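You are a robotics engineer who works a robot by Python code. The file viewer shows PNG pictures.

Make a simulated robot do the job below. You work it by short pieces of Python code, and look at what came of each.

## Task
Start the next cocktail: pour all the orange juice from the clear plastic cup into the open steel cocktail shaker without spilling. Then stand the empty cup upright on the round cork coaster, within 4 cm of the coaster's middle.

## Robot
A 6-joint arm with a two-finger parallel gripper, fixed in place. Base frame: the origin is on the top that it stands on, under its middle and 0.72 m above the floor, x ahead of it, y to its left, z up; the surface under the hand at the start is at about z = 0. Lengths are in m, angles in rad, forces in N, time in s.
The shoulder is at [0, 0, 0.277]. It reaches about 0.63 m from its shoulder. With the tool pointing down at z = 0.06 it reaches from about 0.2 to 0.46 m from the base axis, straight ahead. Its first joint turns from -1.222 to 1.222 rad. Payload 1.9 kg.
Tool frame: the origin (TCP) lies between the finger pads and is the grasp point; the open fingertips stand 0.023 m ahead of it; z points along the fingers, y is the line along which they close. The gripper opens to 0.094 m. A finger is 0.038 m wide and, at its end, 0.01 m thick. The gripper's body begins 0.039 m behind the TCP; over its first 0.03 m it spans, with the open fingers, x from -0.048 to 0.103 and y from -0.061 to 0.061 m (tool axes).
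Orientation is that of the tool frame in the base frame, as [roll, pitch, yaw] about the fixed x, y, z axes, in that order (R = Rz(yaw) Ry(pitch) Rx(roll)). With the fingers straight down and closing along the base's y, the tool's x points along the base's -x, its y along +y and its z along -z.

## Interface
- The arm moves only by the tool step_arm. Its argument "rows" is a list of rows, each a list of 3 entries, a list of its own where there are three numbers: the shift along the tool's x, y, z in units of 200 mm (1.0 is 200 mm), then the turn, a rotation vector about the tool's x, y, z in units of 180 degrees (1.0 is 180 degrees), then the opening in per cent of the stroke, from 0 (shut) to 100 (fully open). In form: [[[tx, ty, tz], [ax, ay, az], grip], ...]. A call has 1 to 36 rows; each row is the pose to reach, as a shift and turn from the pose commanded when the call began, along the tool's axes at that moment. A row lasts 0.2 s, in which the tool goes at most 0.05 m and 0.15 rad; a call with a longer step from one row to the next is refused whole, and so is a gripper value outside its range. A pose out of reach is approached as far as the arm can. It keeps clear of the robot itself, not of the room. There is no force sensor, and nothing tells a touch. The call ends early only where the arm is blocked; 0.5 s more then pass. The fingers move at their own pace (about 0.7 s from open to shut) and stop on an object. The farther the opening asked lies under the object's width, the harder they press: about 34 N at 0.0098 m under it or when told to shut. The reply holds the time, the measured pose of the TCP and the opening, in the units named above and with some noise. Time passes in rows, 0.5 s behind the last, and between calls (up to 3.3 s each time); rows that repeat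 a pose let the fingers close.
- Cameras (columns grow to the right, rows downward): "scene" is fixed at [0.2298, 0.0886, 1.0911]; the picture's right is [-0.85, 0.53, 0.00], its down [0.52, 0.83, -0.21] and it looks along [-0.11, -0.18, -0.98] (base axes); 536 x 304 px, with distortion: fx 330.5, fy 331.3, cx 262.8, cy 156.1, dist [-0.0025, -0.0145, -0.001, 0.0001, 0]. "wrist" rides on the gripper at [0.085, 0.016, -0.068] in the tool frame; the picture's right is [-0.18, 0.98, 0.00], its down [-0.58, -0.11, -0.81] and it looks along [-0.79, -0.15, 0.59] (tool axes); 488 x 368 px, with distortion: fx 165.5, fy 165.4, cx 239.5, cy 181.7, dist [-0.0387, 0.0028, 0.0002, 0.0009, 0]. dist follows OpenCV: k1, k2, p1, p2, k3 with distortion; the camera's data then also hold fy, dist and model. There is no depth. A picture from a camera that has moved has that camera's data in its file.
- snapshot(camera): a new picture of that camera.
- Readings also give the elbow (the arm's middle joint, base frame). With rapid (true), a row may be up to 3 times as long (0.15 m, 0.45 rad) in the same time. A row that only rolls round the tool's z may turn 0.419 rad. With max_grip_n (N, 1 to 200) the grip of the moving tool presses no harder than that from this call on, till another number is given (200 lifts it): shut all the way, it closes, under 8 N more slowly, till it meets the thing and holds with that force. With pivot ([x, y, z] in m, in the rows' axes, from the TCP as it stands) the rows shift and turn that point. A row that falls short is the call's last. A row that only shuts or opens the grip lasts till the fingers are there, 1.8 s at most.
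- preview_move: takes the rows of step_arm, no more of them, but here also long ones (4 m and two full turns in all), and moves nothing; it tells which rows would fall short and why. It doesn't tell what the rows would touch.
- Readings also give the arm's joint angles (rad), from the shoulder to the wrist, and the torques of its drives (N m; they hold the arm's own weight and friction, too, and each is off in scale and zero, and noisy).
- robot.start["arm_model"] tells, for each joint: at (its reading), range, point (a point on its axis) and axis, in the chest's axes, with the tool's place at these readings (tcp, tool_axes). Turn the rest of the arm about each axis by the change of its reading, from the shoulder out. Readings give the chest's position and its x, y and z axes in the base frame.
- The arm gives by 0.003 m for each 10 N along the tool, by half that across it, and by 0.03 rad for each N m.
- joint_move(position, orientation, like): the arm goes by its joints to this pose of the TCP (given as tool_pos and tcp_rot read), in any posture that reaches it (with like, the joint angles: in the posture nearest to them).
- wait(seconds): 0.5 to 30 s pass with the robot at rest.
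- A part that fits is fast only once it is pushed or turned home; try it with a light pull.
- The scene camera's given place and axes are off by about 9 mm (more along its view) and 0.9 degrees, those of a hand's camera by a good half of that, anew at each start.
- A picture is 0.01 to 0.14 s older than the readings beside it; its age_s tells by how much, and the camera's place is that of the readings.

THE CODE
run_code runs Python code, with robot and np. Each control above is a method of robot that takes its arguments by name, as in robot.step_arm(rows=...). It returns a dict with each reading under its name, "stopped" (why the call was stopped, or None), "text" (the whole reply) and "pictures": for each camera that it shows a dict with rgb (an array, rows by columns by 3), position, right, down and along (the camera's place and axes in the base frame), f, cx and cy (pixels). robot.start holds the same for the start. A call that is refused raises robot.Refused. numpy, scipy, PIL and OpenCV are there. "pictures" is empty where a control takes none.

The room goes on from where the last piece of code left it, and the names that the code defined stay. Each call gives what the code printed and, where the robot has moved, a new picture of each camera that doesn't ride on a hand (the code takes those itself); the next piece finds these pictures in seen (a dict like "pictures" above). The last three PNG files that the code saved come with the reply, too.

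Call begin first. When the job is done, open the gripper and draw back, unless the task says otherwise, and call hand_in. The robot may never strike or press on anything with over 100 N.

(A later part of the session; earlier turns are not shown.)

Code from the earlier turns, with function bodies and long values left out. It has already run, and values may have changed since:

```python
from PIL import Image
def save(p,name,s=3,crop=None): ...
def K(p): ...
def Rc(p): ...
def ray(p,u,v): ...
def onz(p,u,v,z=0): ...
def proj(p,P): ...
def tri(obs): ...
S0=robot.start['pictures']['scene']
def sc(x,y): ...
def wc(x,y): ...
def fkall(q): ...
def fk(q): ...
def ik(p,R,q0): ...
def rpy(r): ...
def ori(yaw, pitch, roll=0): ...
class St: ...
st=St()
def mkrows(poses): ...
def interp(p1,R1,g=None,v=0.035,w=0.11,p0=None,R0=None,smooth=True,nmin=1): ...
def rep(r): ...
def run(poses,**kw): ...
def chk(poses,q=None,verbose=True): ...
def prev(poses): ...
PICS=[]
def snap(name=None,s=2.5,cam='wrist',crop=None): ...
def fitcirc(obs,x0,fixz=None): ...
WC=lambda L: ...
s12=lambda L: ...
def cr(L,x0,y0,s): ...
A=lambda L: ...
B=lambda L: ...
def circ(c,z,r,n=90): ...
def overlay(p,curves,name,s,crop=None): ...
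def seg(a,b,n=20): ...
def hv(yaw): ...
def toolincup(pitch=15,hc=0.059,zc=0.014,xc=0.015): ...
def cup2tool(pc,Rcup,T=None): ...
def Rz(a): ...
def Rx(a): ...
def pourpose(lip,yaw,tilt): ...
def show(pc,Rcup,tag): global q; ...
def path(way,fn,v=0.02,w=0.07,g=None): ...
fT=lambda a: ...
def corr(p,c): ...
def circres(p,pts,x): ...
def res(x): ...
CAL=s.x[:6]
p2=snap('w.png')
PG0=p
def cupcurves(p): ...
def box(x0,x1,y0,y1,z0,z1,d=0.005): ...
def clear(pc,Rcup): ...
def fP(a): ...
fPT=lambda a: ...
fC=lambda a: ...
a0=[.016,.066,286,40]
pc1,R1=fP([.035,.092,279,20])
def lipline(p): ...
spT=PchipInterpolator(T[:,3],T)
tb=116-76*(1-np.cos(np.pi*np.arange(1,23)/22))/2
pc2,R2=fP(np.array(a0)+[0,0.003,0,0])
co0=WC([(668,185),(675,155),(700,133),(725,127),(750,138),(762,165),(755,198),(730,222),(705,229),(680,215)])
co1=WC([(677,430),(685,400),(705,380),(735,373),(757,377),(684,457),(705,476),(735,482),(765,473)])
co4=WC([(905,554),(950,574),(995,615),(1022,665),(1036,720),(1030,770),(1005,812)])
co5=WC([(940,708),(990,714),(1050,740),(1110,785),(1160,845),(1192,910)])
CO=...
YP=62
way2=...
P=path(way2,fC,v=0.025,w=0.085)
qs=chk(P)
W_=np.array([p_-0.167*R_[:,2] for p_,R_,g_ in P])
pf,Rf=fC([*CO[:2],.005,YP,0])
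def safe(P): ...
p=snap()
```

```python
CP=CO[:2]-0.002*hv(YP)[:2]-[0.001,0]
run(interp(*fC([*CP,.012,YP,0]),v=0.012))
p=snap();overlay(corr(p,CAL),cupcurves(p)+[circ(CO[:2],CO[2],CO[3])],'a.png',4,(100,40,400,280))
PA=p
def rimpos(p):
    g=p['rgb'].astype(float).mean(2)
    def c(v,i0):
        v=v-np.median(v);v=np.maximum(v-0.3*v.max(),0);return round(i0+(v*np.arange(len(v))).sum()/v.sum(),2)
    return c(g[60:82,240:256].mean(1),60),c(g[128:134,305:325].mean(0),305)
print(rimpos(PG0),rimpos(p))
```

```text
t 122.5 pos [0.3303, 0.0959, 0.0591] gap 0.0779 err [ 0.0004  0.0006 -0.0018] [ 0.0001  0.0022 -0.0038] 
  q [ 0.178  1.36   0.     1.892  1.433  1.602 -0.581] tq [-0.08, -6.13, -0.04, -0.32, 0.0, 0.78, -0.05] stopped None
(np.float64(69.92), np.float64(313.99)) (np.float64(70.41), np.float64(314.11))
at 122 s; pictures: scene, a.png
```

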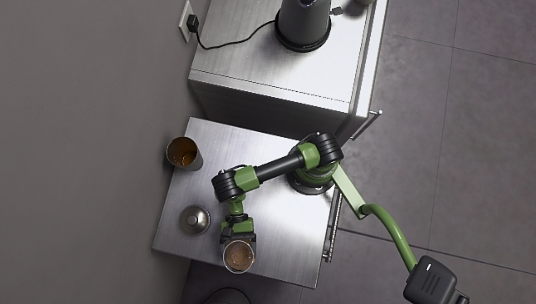

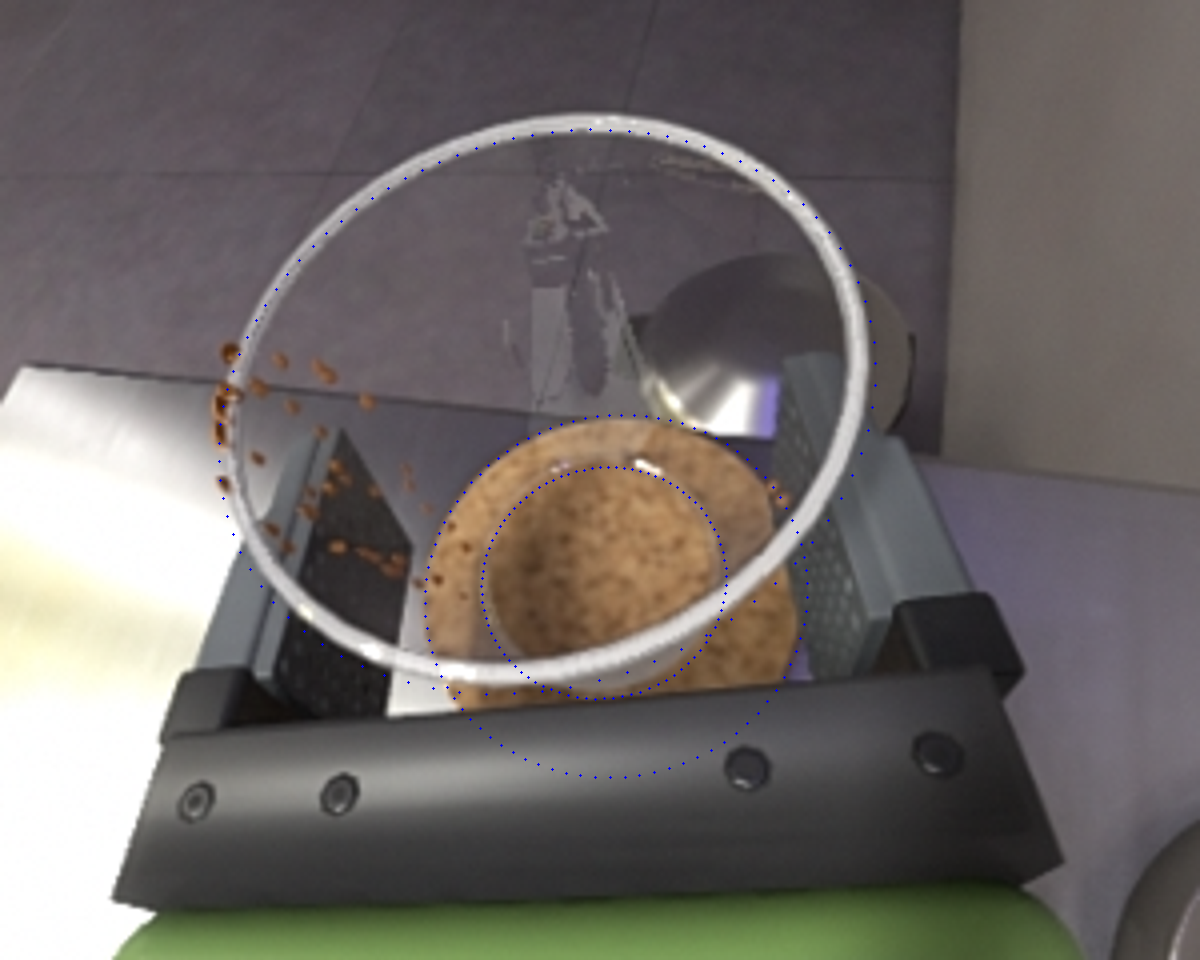

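```python
for z in (0.009,0.007,0.0055):
    r=run(interp(*fC([*CP,z,YP,0]),nmin=2));p=snap();print('  base z',round(r['tool_pos'][2]-0.0489,4),rimpos(p))
save(p,'a.png',4,(100,40,400,280))
```

```text
t 123.4 pos [0.3303, 0.0956, 0.0569] gap 0.0779 err [ 0.0004  0.0003 -0.001 ] [ 0.0004  0.0029 -0.0009] 
  q [ 0.182  1.37   0.     1.885  1.429  1.604 -0.585] tq [0.41, -6.2, -0.08, -0.45, -0.15, 0.72, -0.02] stopped None
  base z 0.008 (np.float64(70.42), np.float64(314.07))
t 124.3 pos [0.3291, 0.0963, 0.0554] gap 0.0779 err [-0.0008  0.001  -0.0005] [ 0.0006  0.0031 -0.0019] 
  q [ 0.182  1.377  0.     1.88   1.429  1.604 -0.586] tq [-0.13, -6.17, -0.1, -0.53, -0.04, 0.77, -0.05] stopped None
  base z 0.0065 (np.float64(70.42), np.float64(314.07))
t 124.9 pos [0.3302, 0.0966, 0.0539] gap 0.0779 err [ 0.0003  0.0013 -0.0005] [-0.0018  0.0029 -0.0017] 
  q [ 0.178  1.381  0.     1.874  1.431  1.606 -0.588] tq [0.57, -5.53, -0.01, -0.39, -0.15, 0.6, 0.0] stopped None
  base z 0.005 (np.float64(70.42), np.float64(314.07))
at 125 s; pictures: scene, a.png
```

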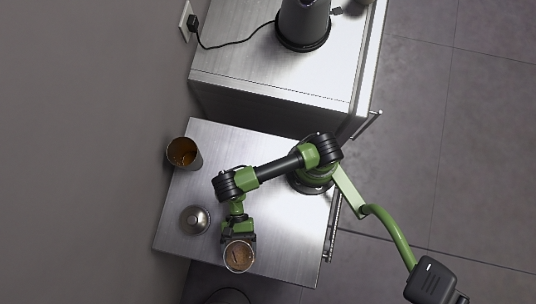

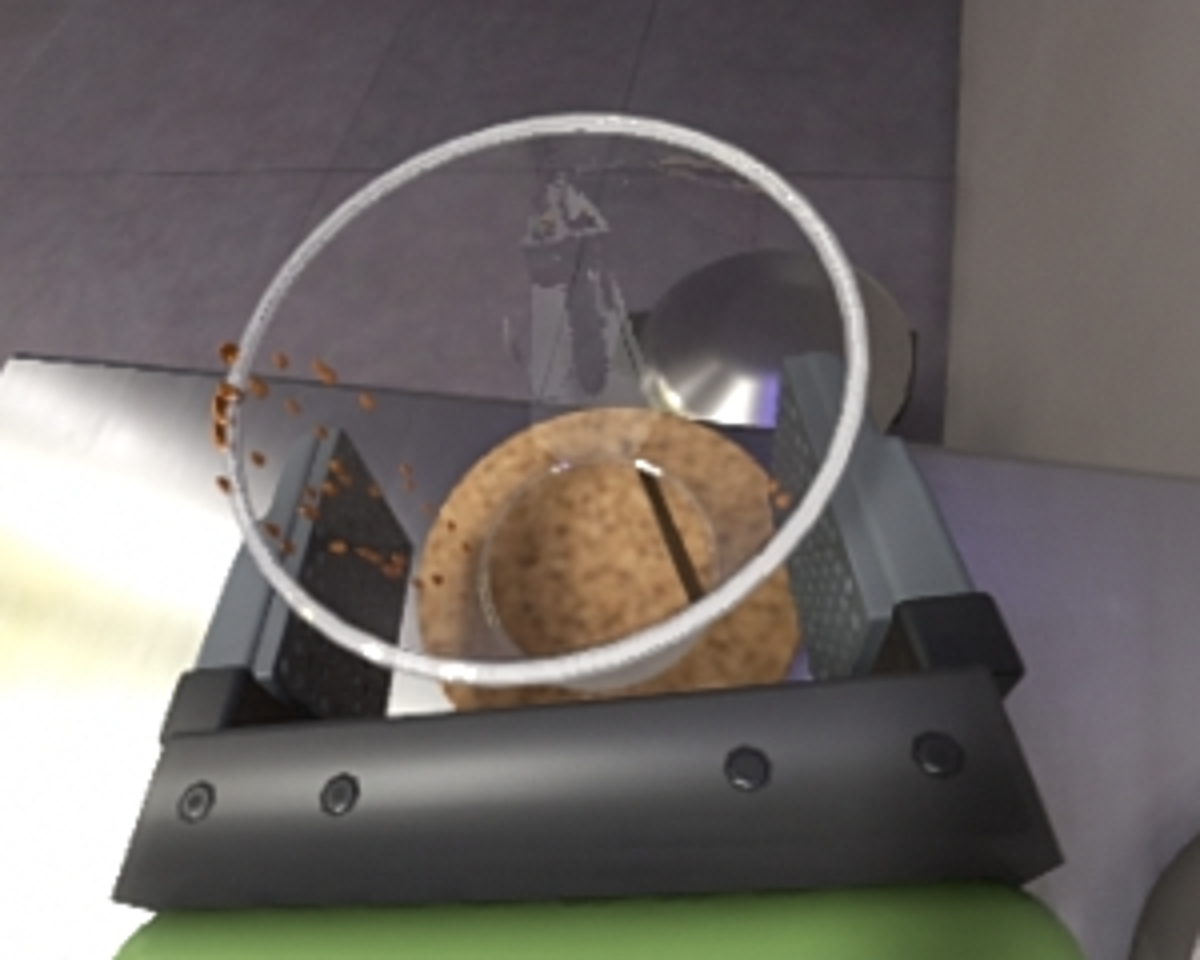

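```python
run([(st.p,st.R,88)]*2+[(st.p,st.R,100)]*3)
p=snap();overlay(corr(p,CAL),cupcurves(p),'a.png',4,(100,40,400,280))
```

```text
t 126.5 pos [0.33, 0.0959, 0.0538] gap 0.0937 err [ 0.0001  0.0006 -0.0006] [-0.0003  0.0015 -0.0037] 
  q [ 0.18   1.388  0.     1.869  1.429  1.607 -0.59 ] tq [-0.03, -6.51, -0.02, -0.22, -0.08, 0.72, -0.01] stopped None
at 127 s; pictures: scene, a.png
```

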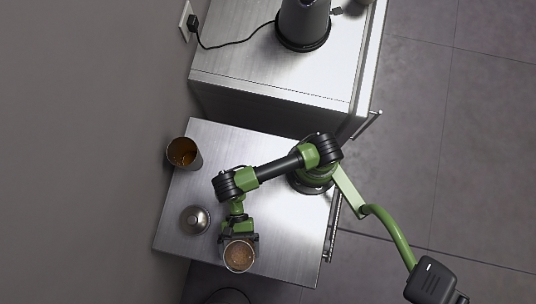

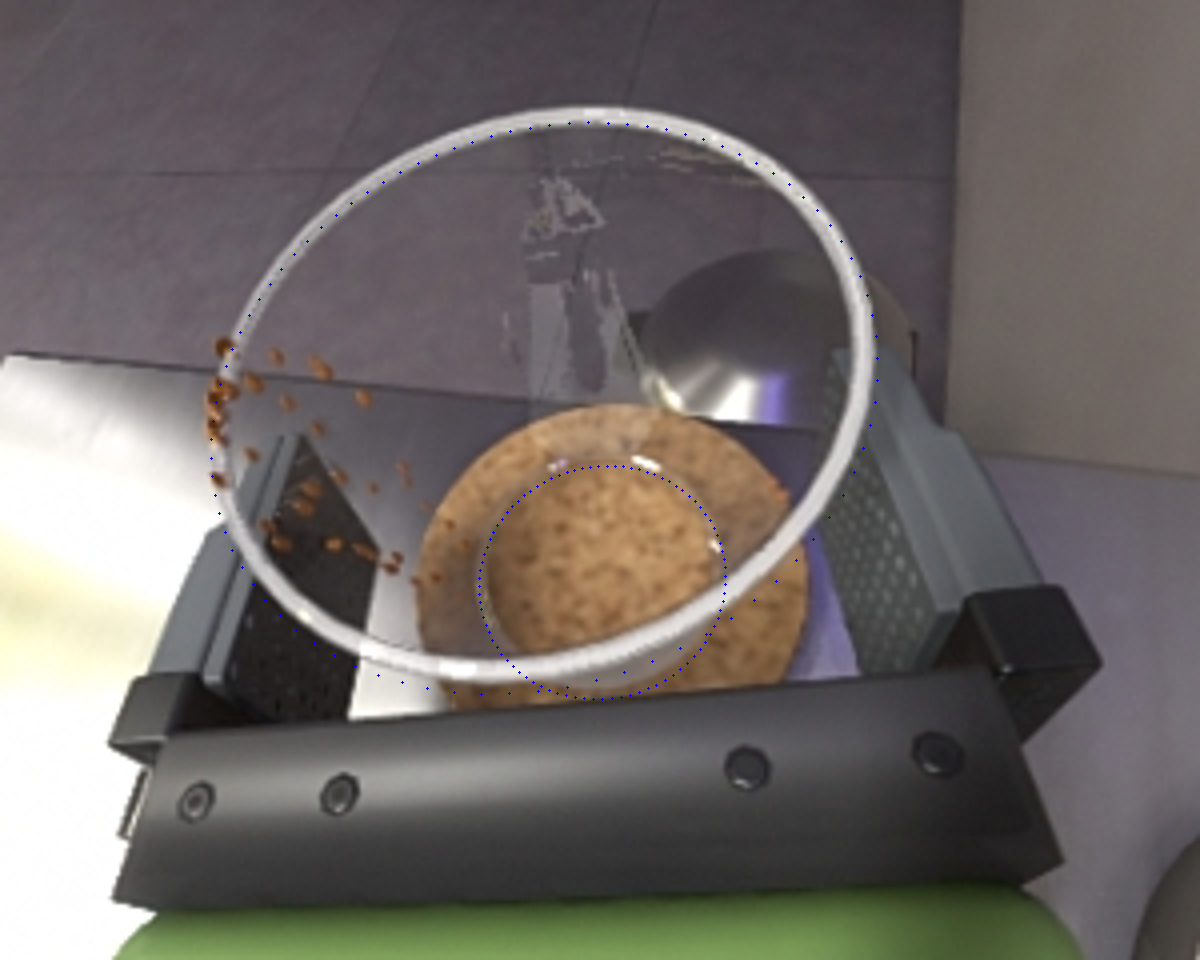

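```python
safe(interp(st.p-0.065*hv(YP)+[0,0,0.003],st.R,v=0.012))
pa=snap('a.png',4,crop=(100,0,400,240))
safe(interp(st.p+[-0.01,-0.005,0.14],ori(70,25),v=0.025))
pb=snap('w.png')
ps=snap('s.png',6,'scene',(140,105,345,300))
```

```text
every row is in reach
t 128.8 pos [0.3014, 0.0387, 0.0563] gap 0.0937 err [ 0.002   0.0008 -0.0011] [-0.0003  0.0015 -0.0037] 
  q [ 0.435  1.375  0.     1.937  1.204  1.576 -0.642] tq [-0.31, -6.26, -0.08, -0.02, -0.1, 0.67, 0.04] stopped None
every row is in reach
t 131.1 pos [0.2908, 0.0344, 0.1962] gap 0.0937 err [ 0.0014  0.0015 -0.0012] [-0.002   0.0046 -0.0029] 
  q [ 0.426  0.71   0.     2.173  0.99   1.379 -0.106] tq [0.31, -6.02, -0.05, -1.2, 0.18, 0.9, 0.04] stopped None
at 131 s; pictures: scene, a.png, w.png, s.png
```

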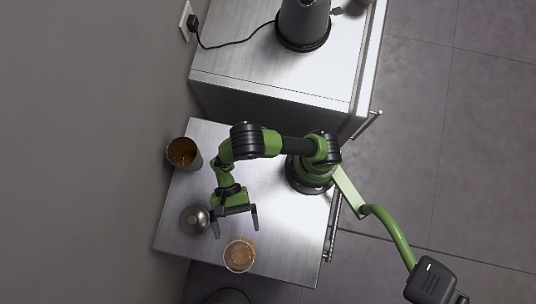

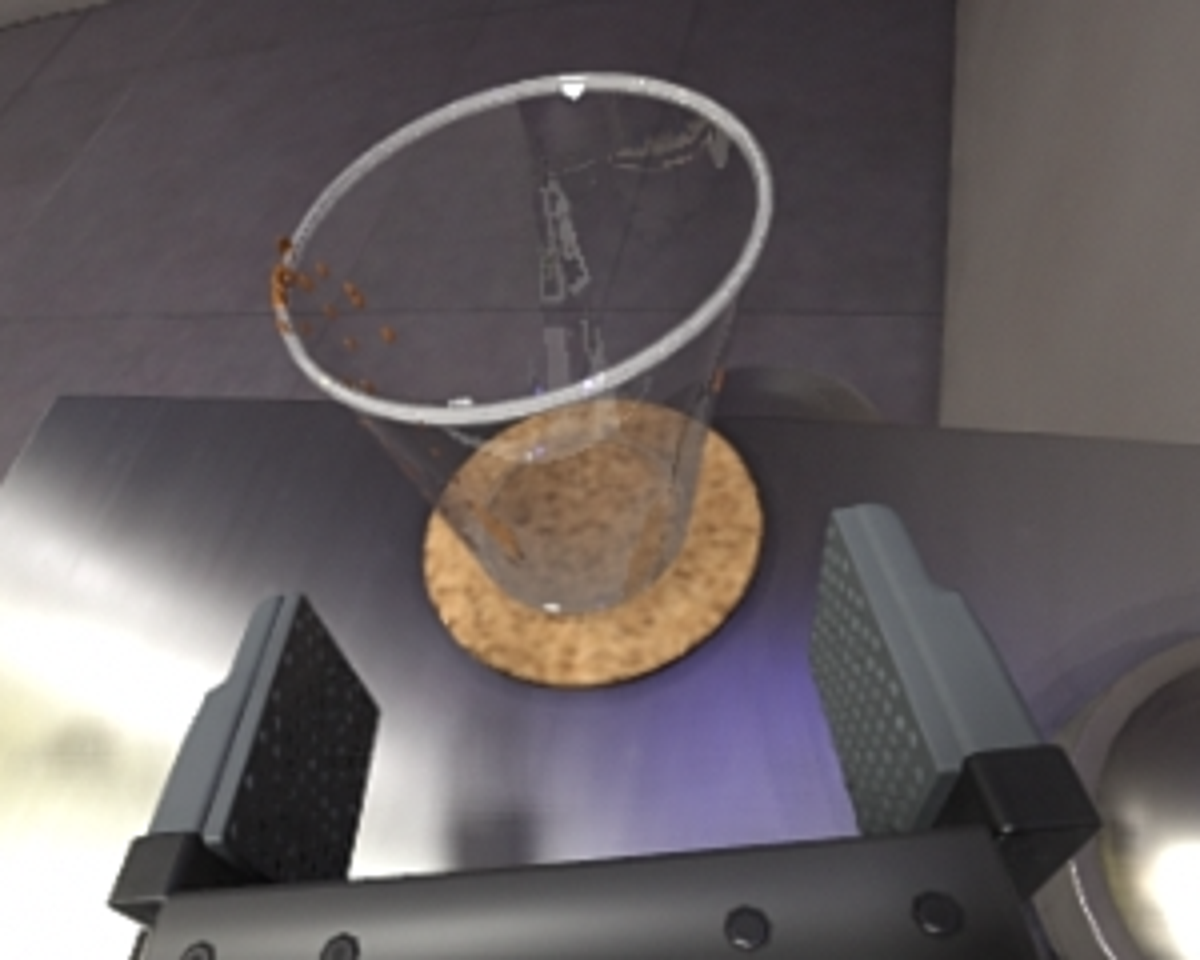

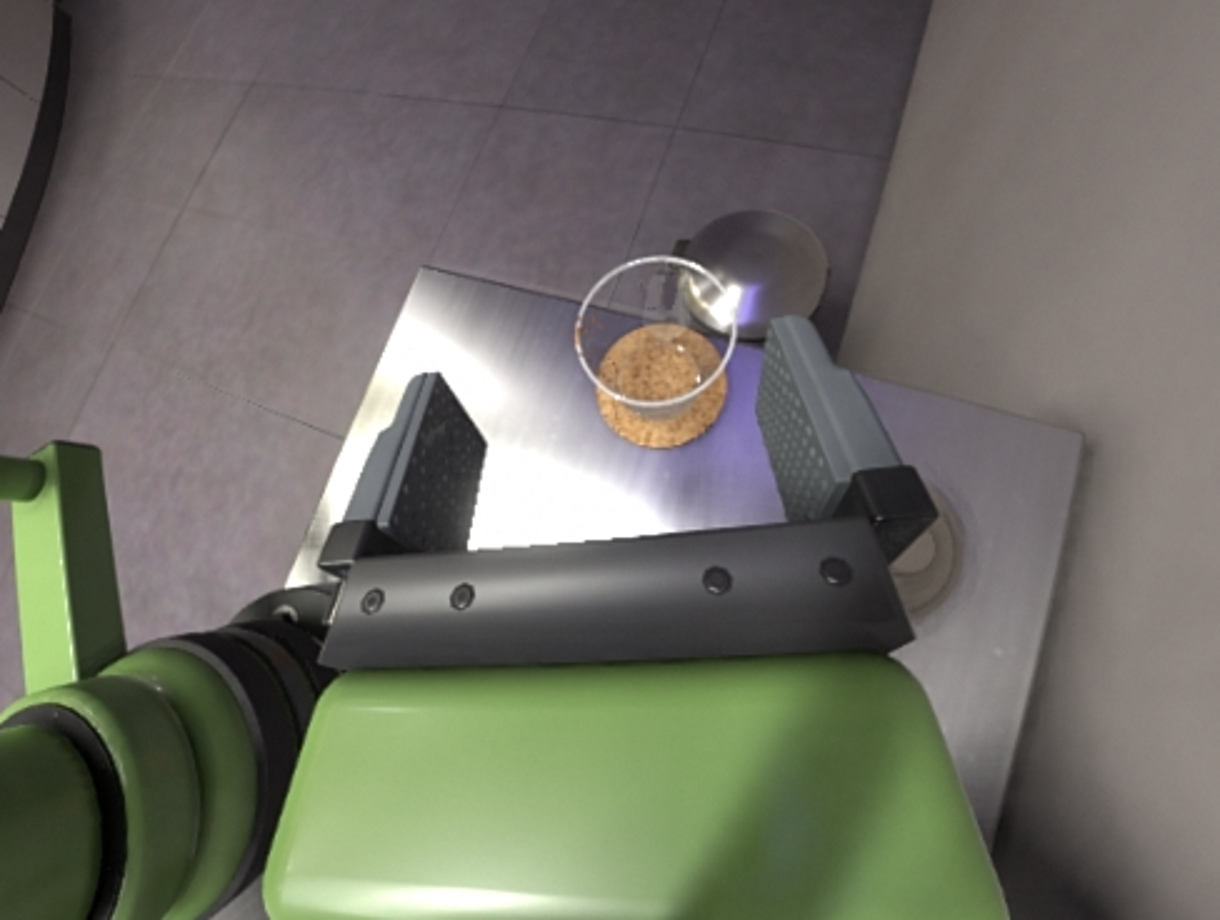

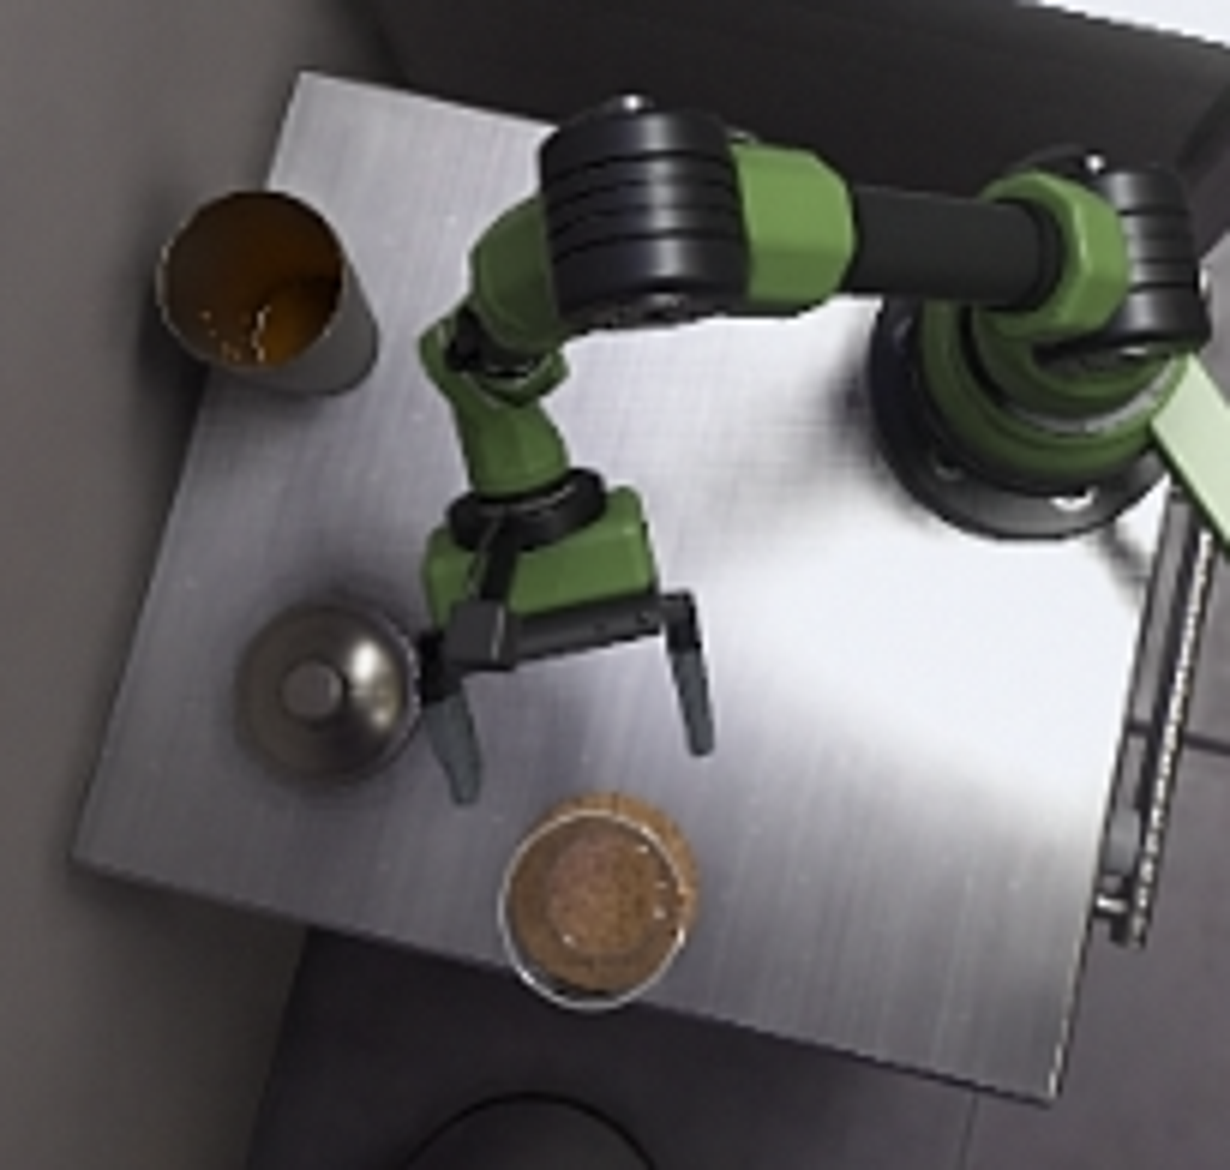

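```python
ra=cr([(282,290),(305,225),(370,155),(470,105),(590,82),(680,95),(740,135),(765,200),(745,270),(690,330),(600,382),(500,412),(420,413),(340,392),(293,345)],100,0,4)
rb=WC([(577,335),(590,295),(620,268),(660,259),(700,269),(728,295),(735,330),(720,372),(690,395),(650,404),(615,395),(587,368)])
ca=cr([(423,560),(445,495),(500,432),(600,401),(690,415),(745,462),(763,525),(745,590),(690,648),(590,686),(500,672),(445,625)],100,0,4)
cb=WC([(597,395),(610,350),(660,324),(705,337),(728,380),(712,425),(662,447),(617,432)])
a,ea=fitcirc([(corr(pa,CAL),ra),(corr(pb,CAL),rb)],[.337,.11,.089,.045]);b,eb=fitcirc([(corr(pa,CAL),ca),(corr(pb,CAL),cb)],[.337,.11,.004,.05])
print('cup',a,ea,'coaster',b,eb,'offset',np.hypot(*(a-b)[:2]))
im=np.hstack([S0['rgb'][105:300,140:345],ps['rgb'][105:300,140:345]]);Image.fromarray(im).resize((1435,682),Image.BICUBIC).save('c.png')
```

```text
cup [0.3379 0.1113 0.0915 0.0445] 0.3684992047391711 coaster [0.3382 0.1094 0.006  0.0501] 0.3381399804351586 offset 0.001989583684354937
at 131 s; pictures: c.png
```

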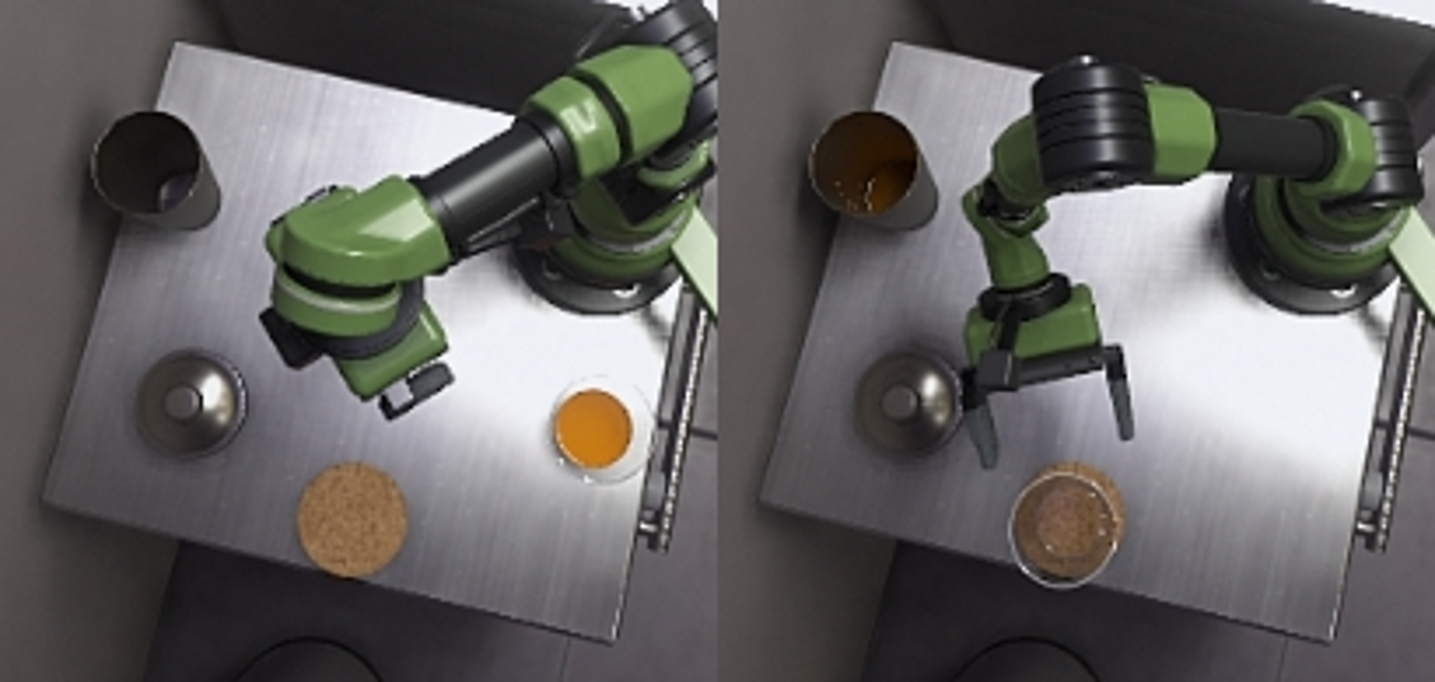

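Request:
hand_in()

```text
Handed in.
```

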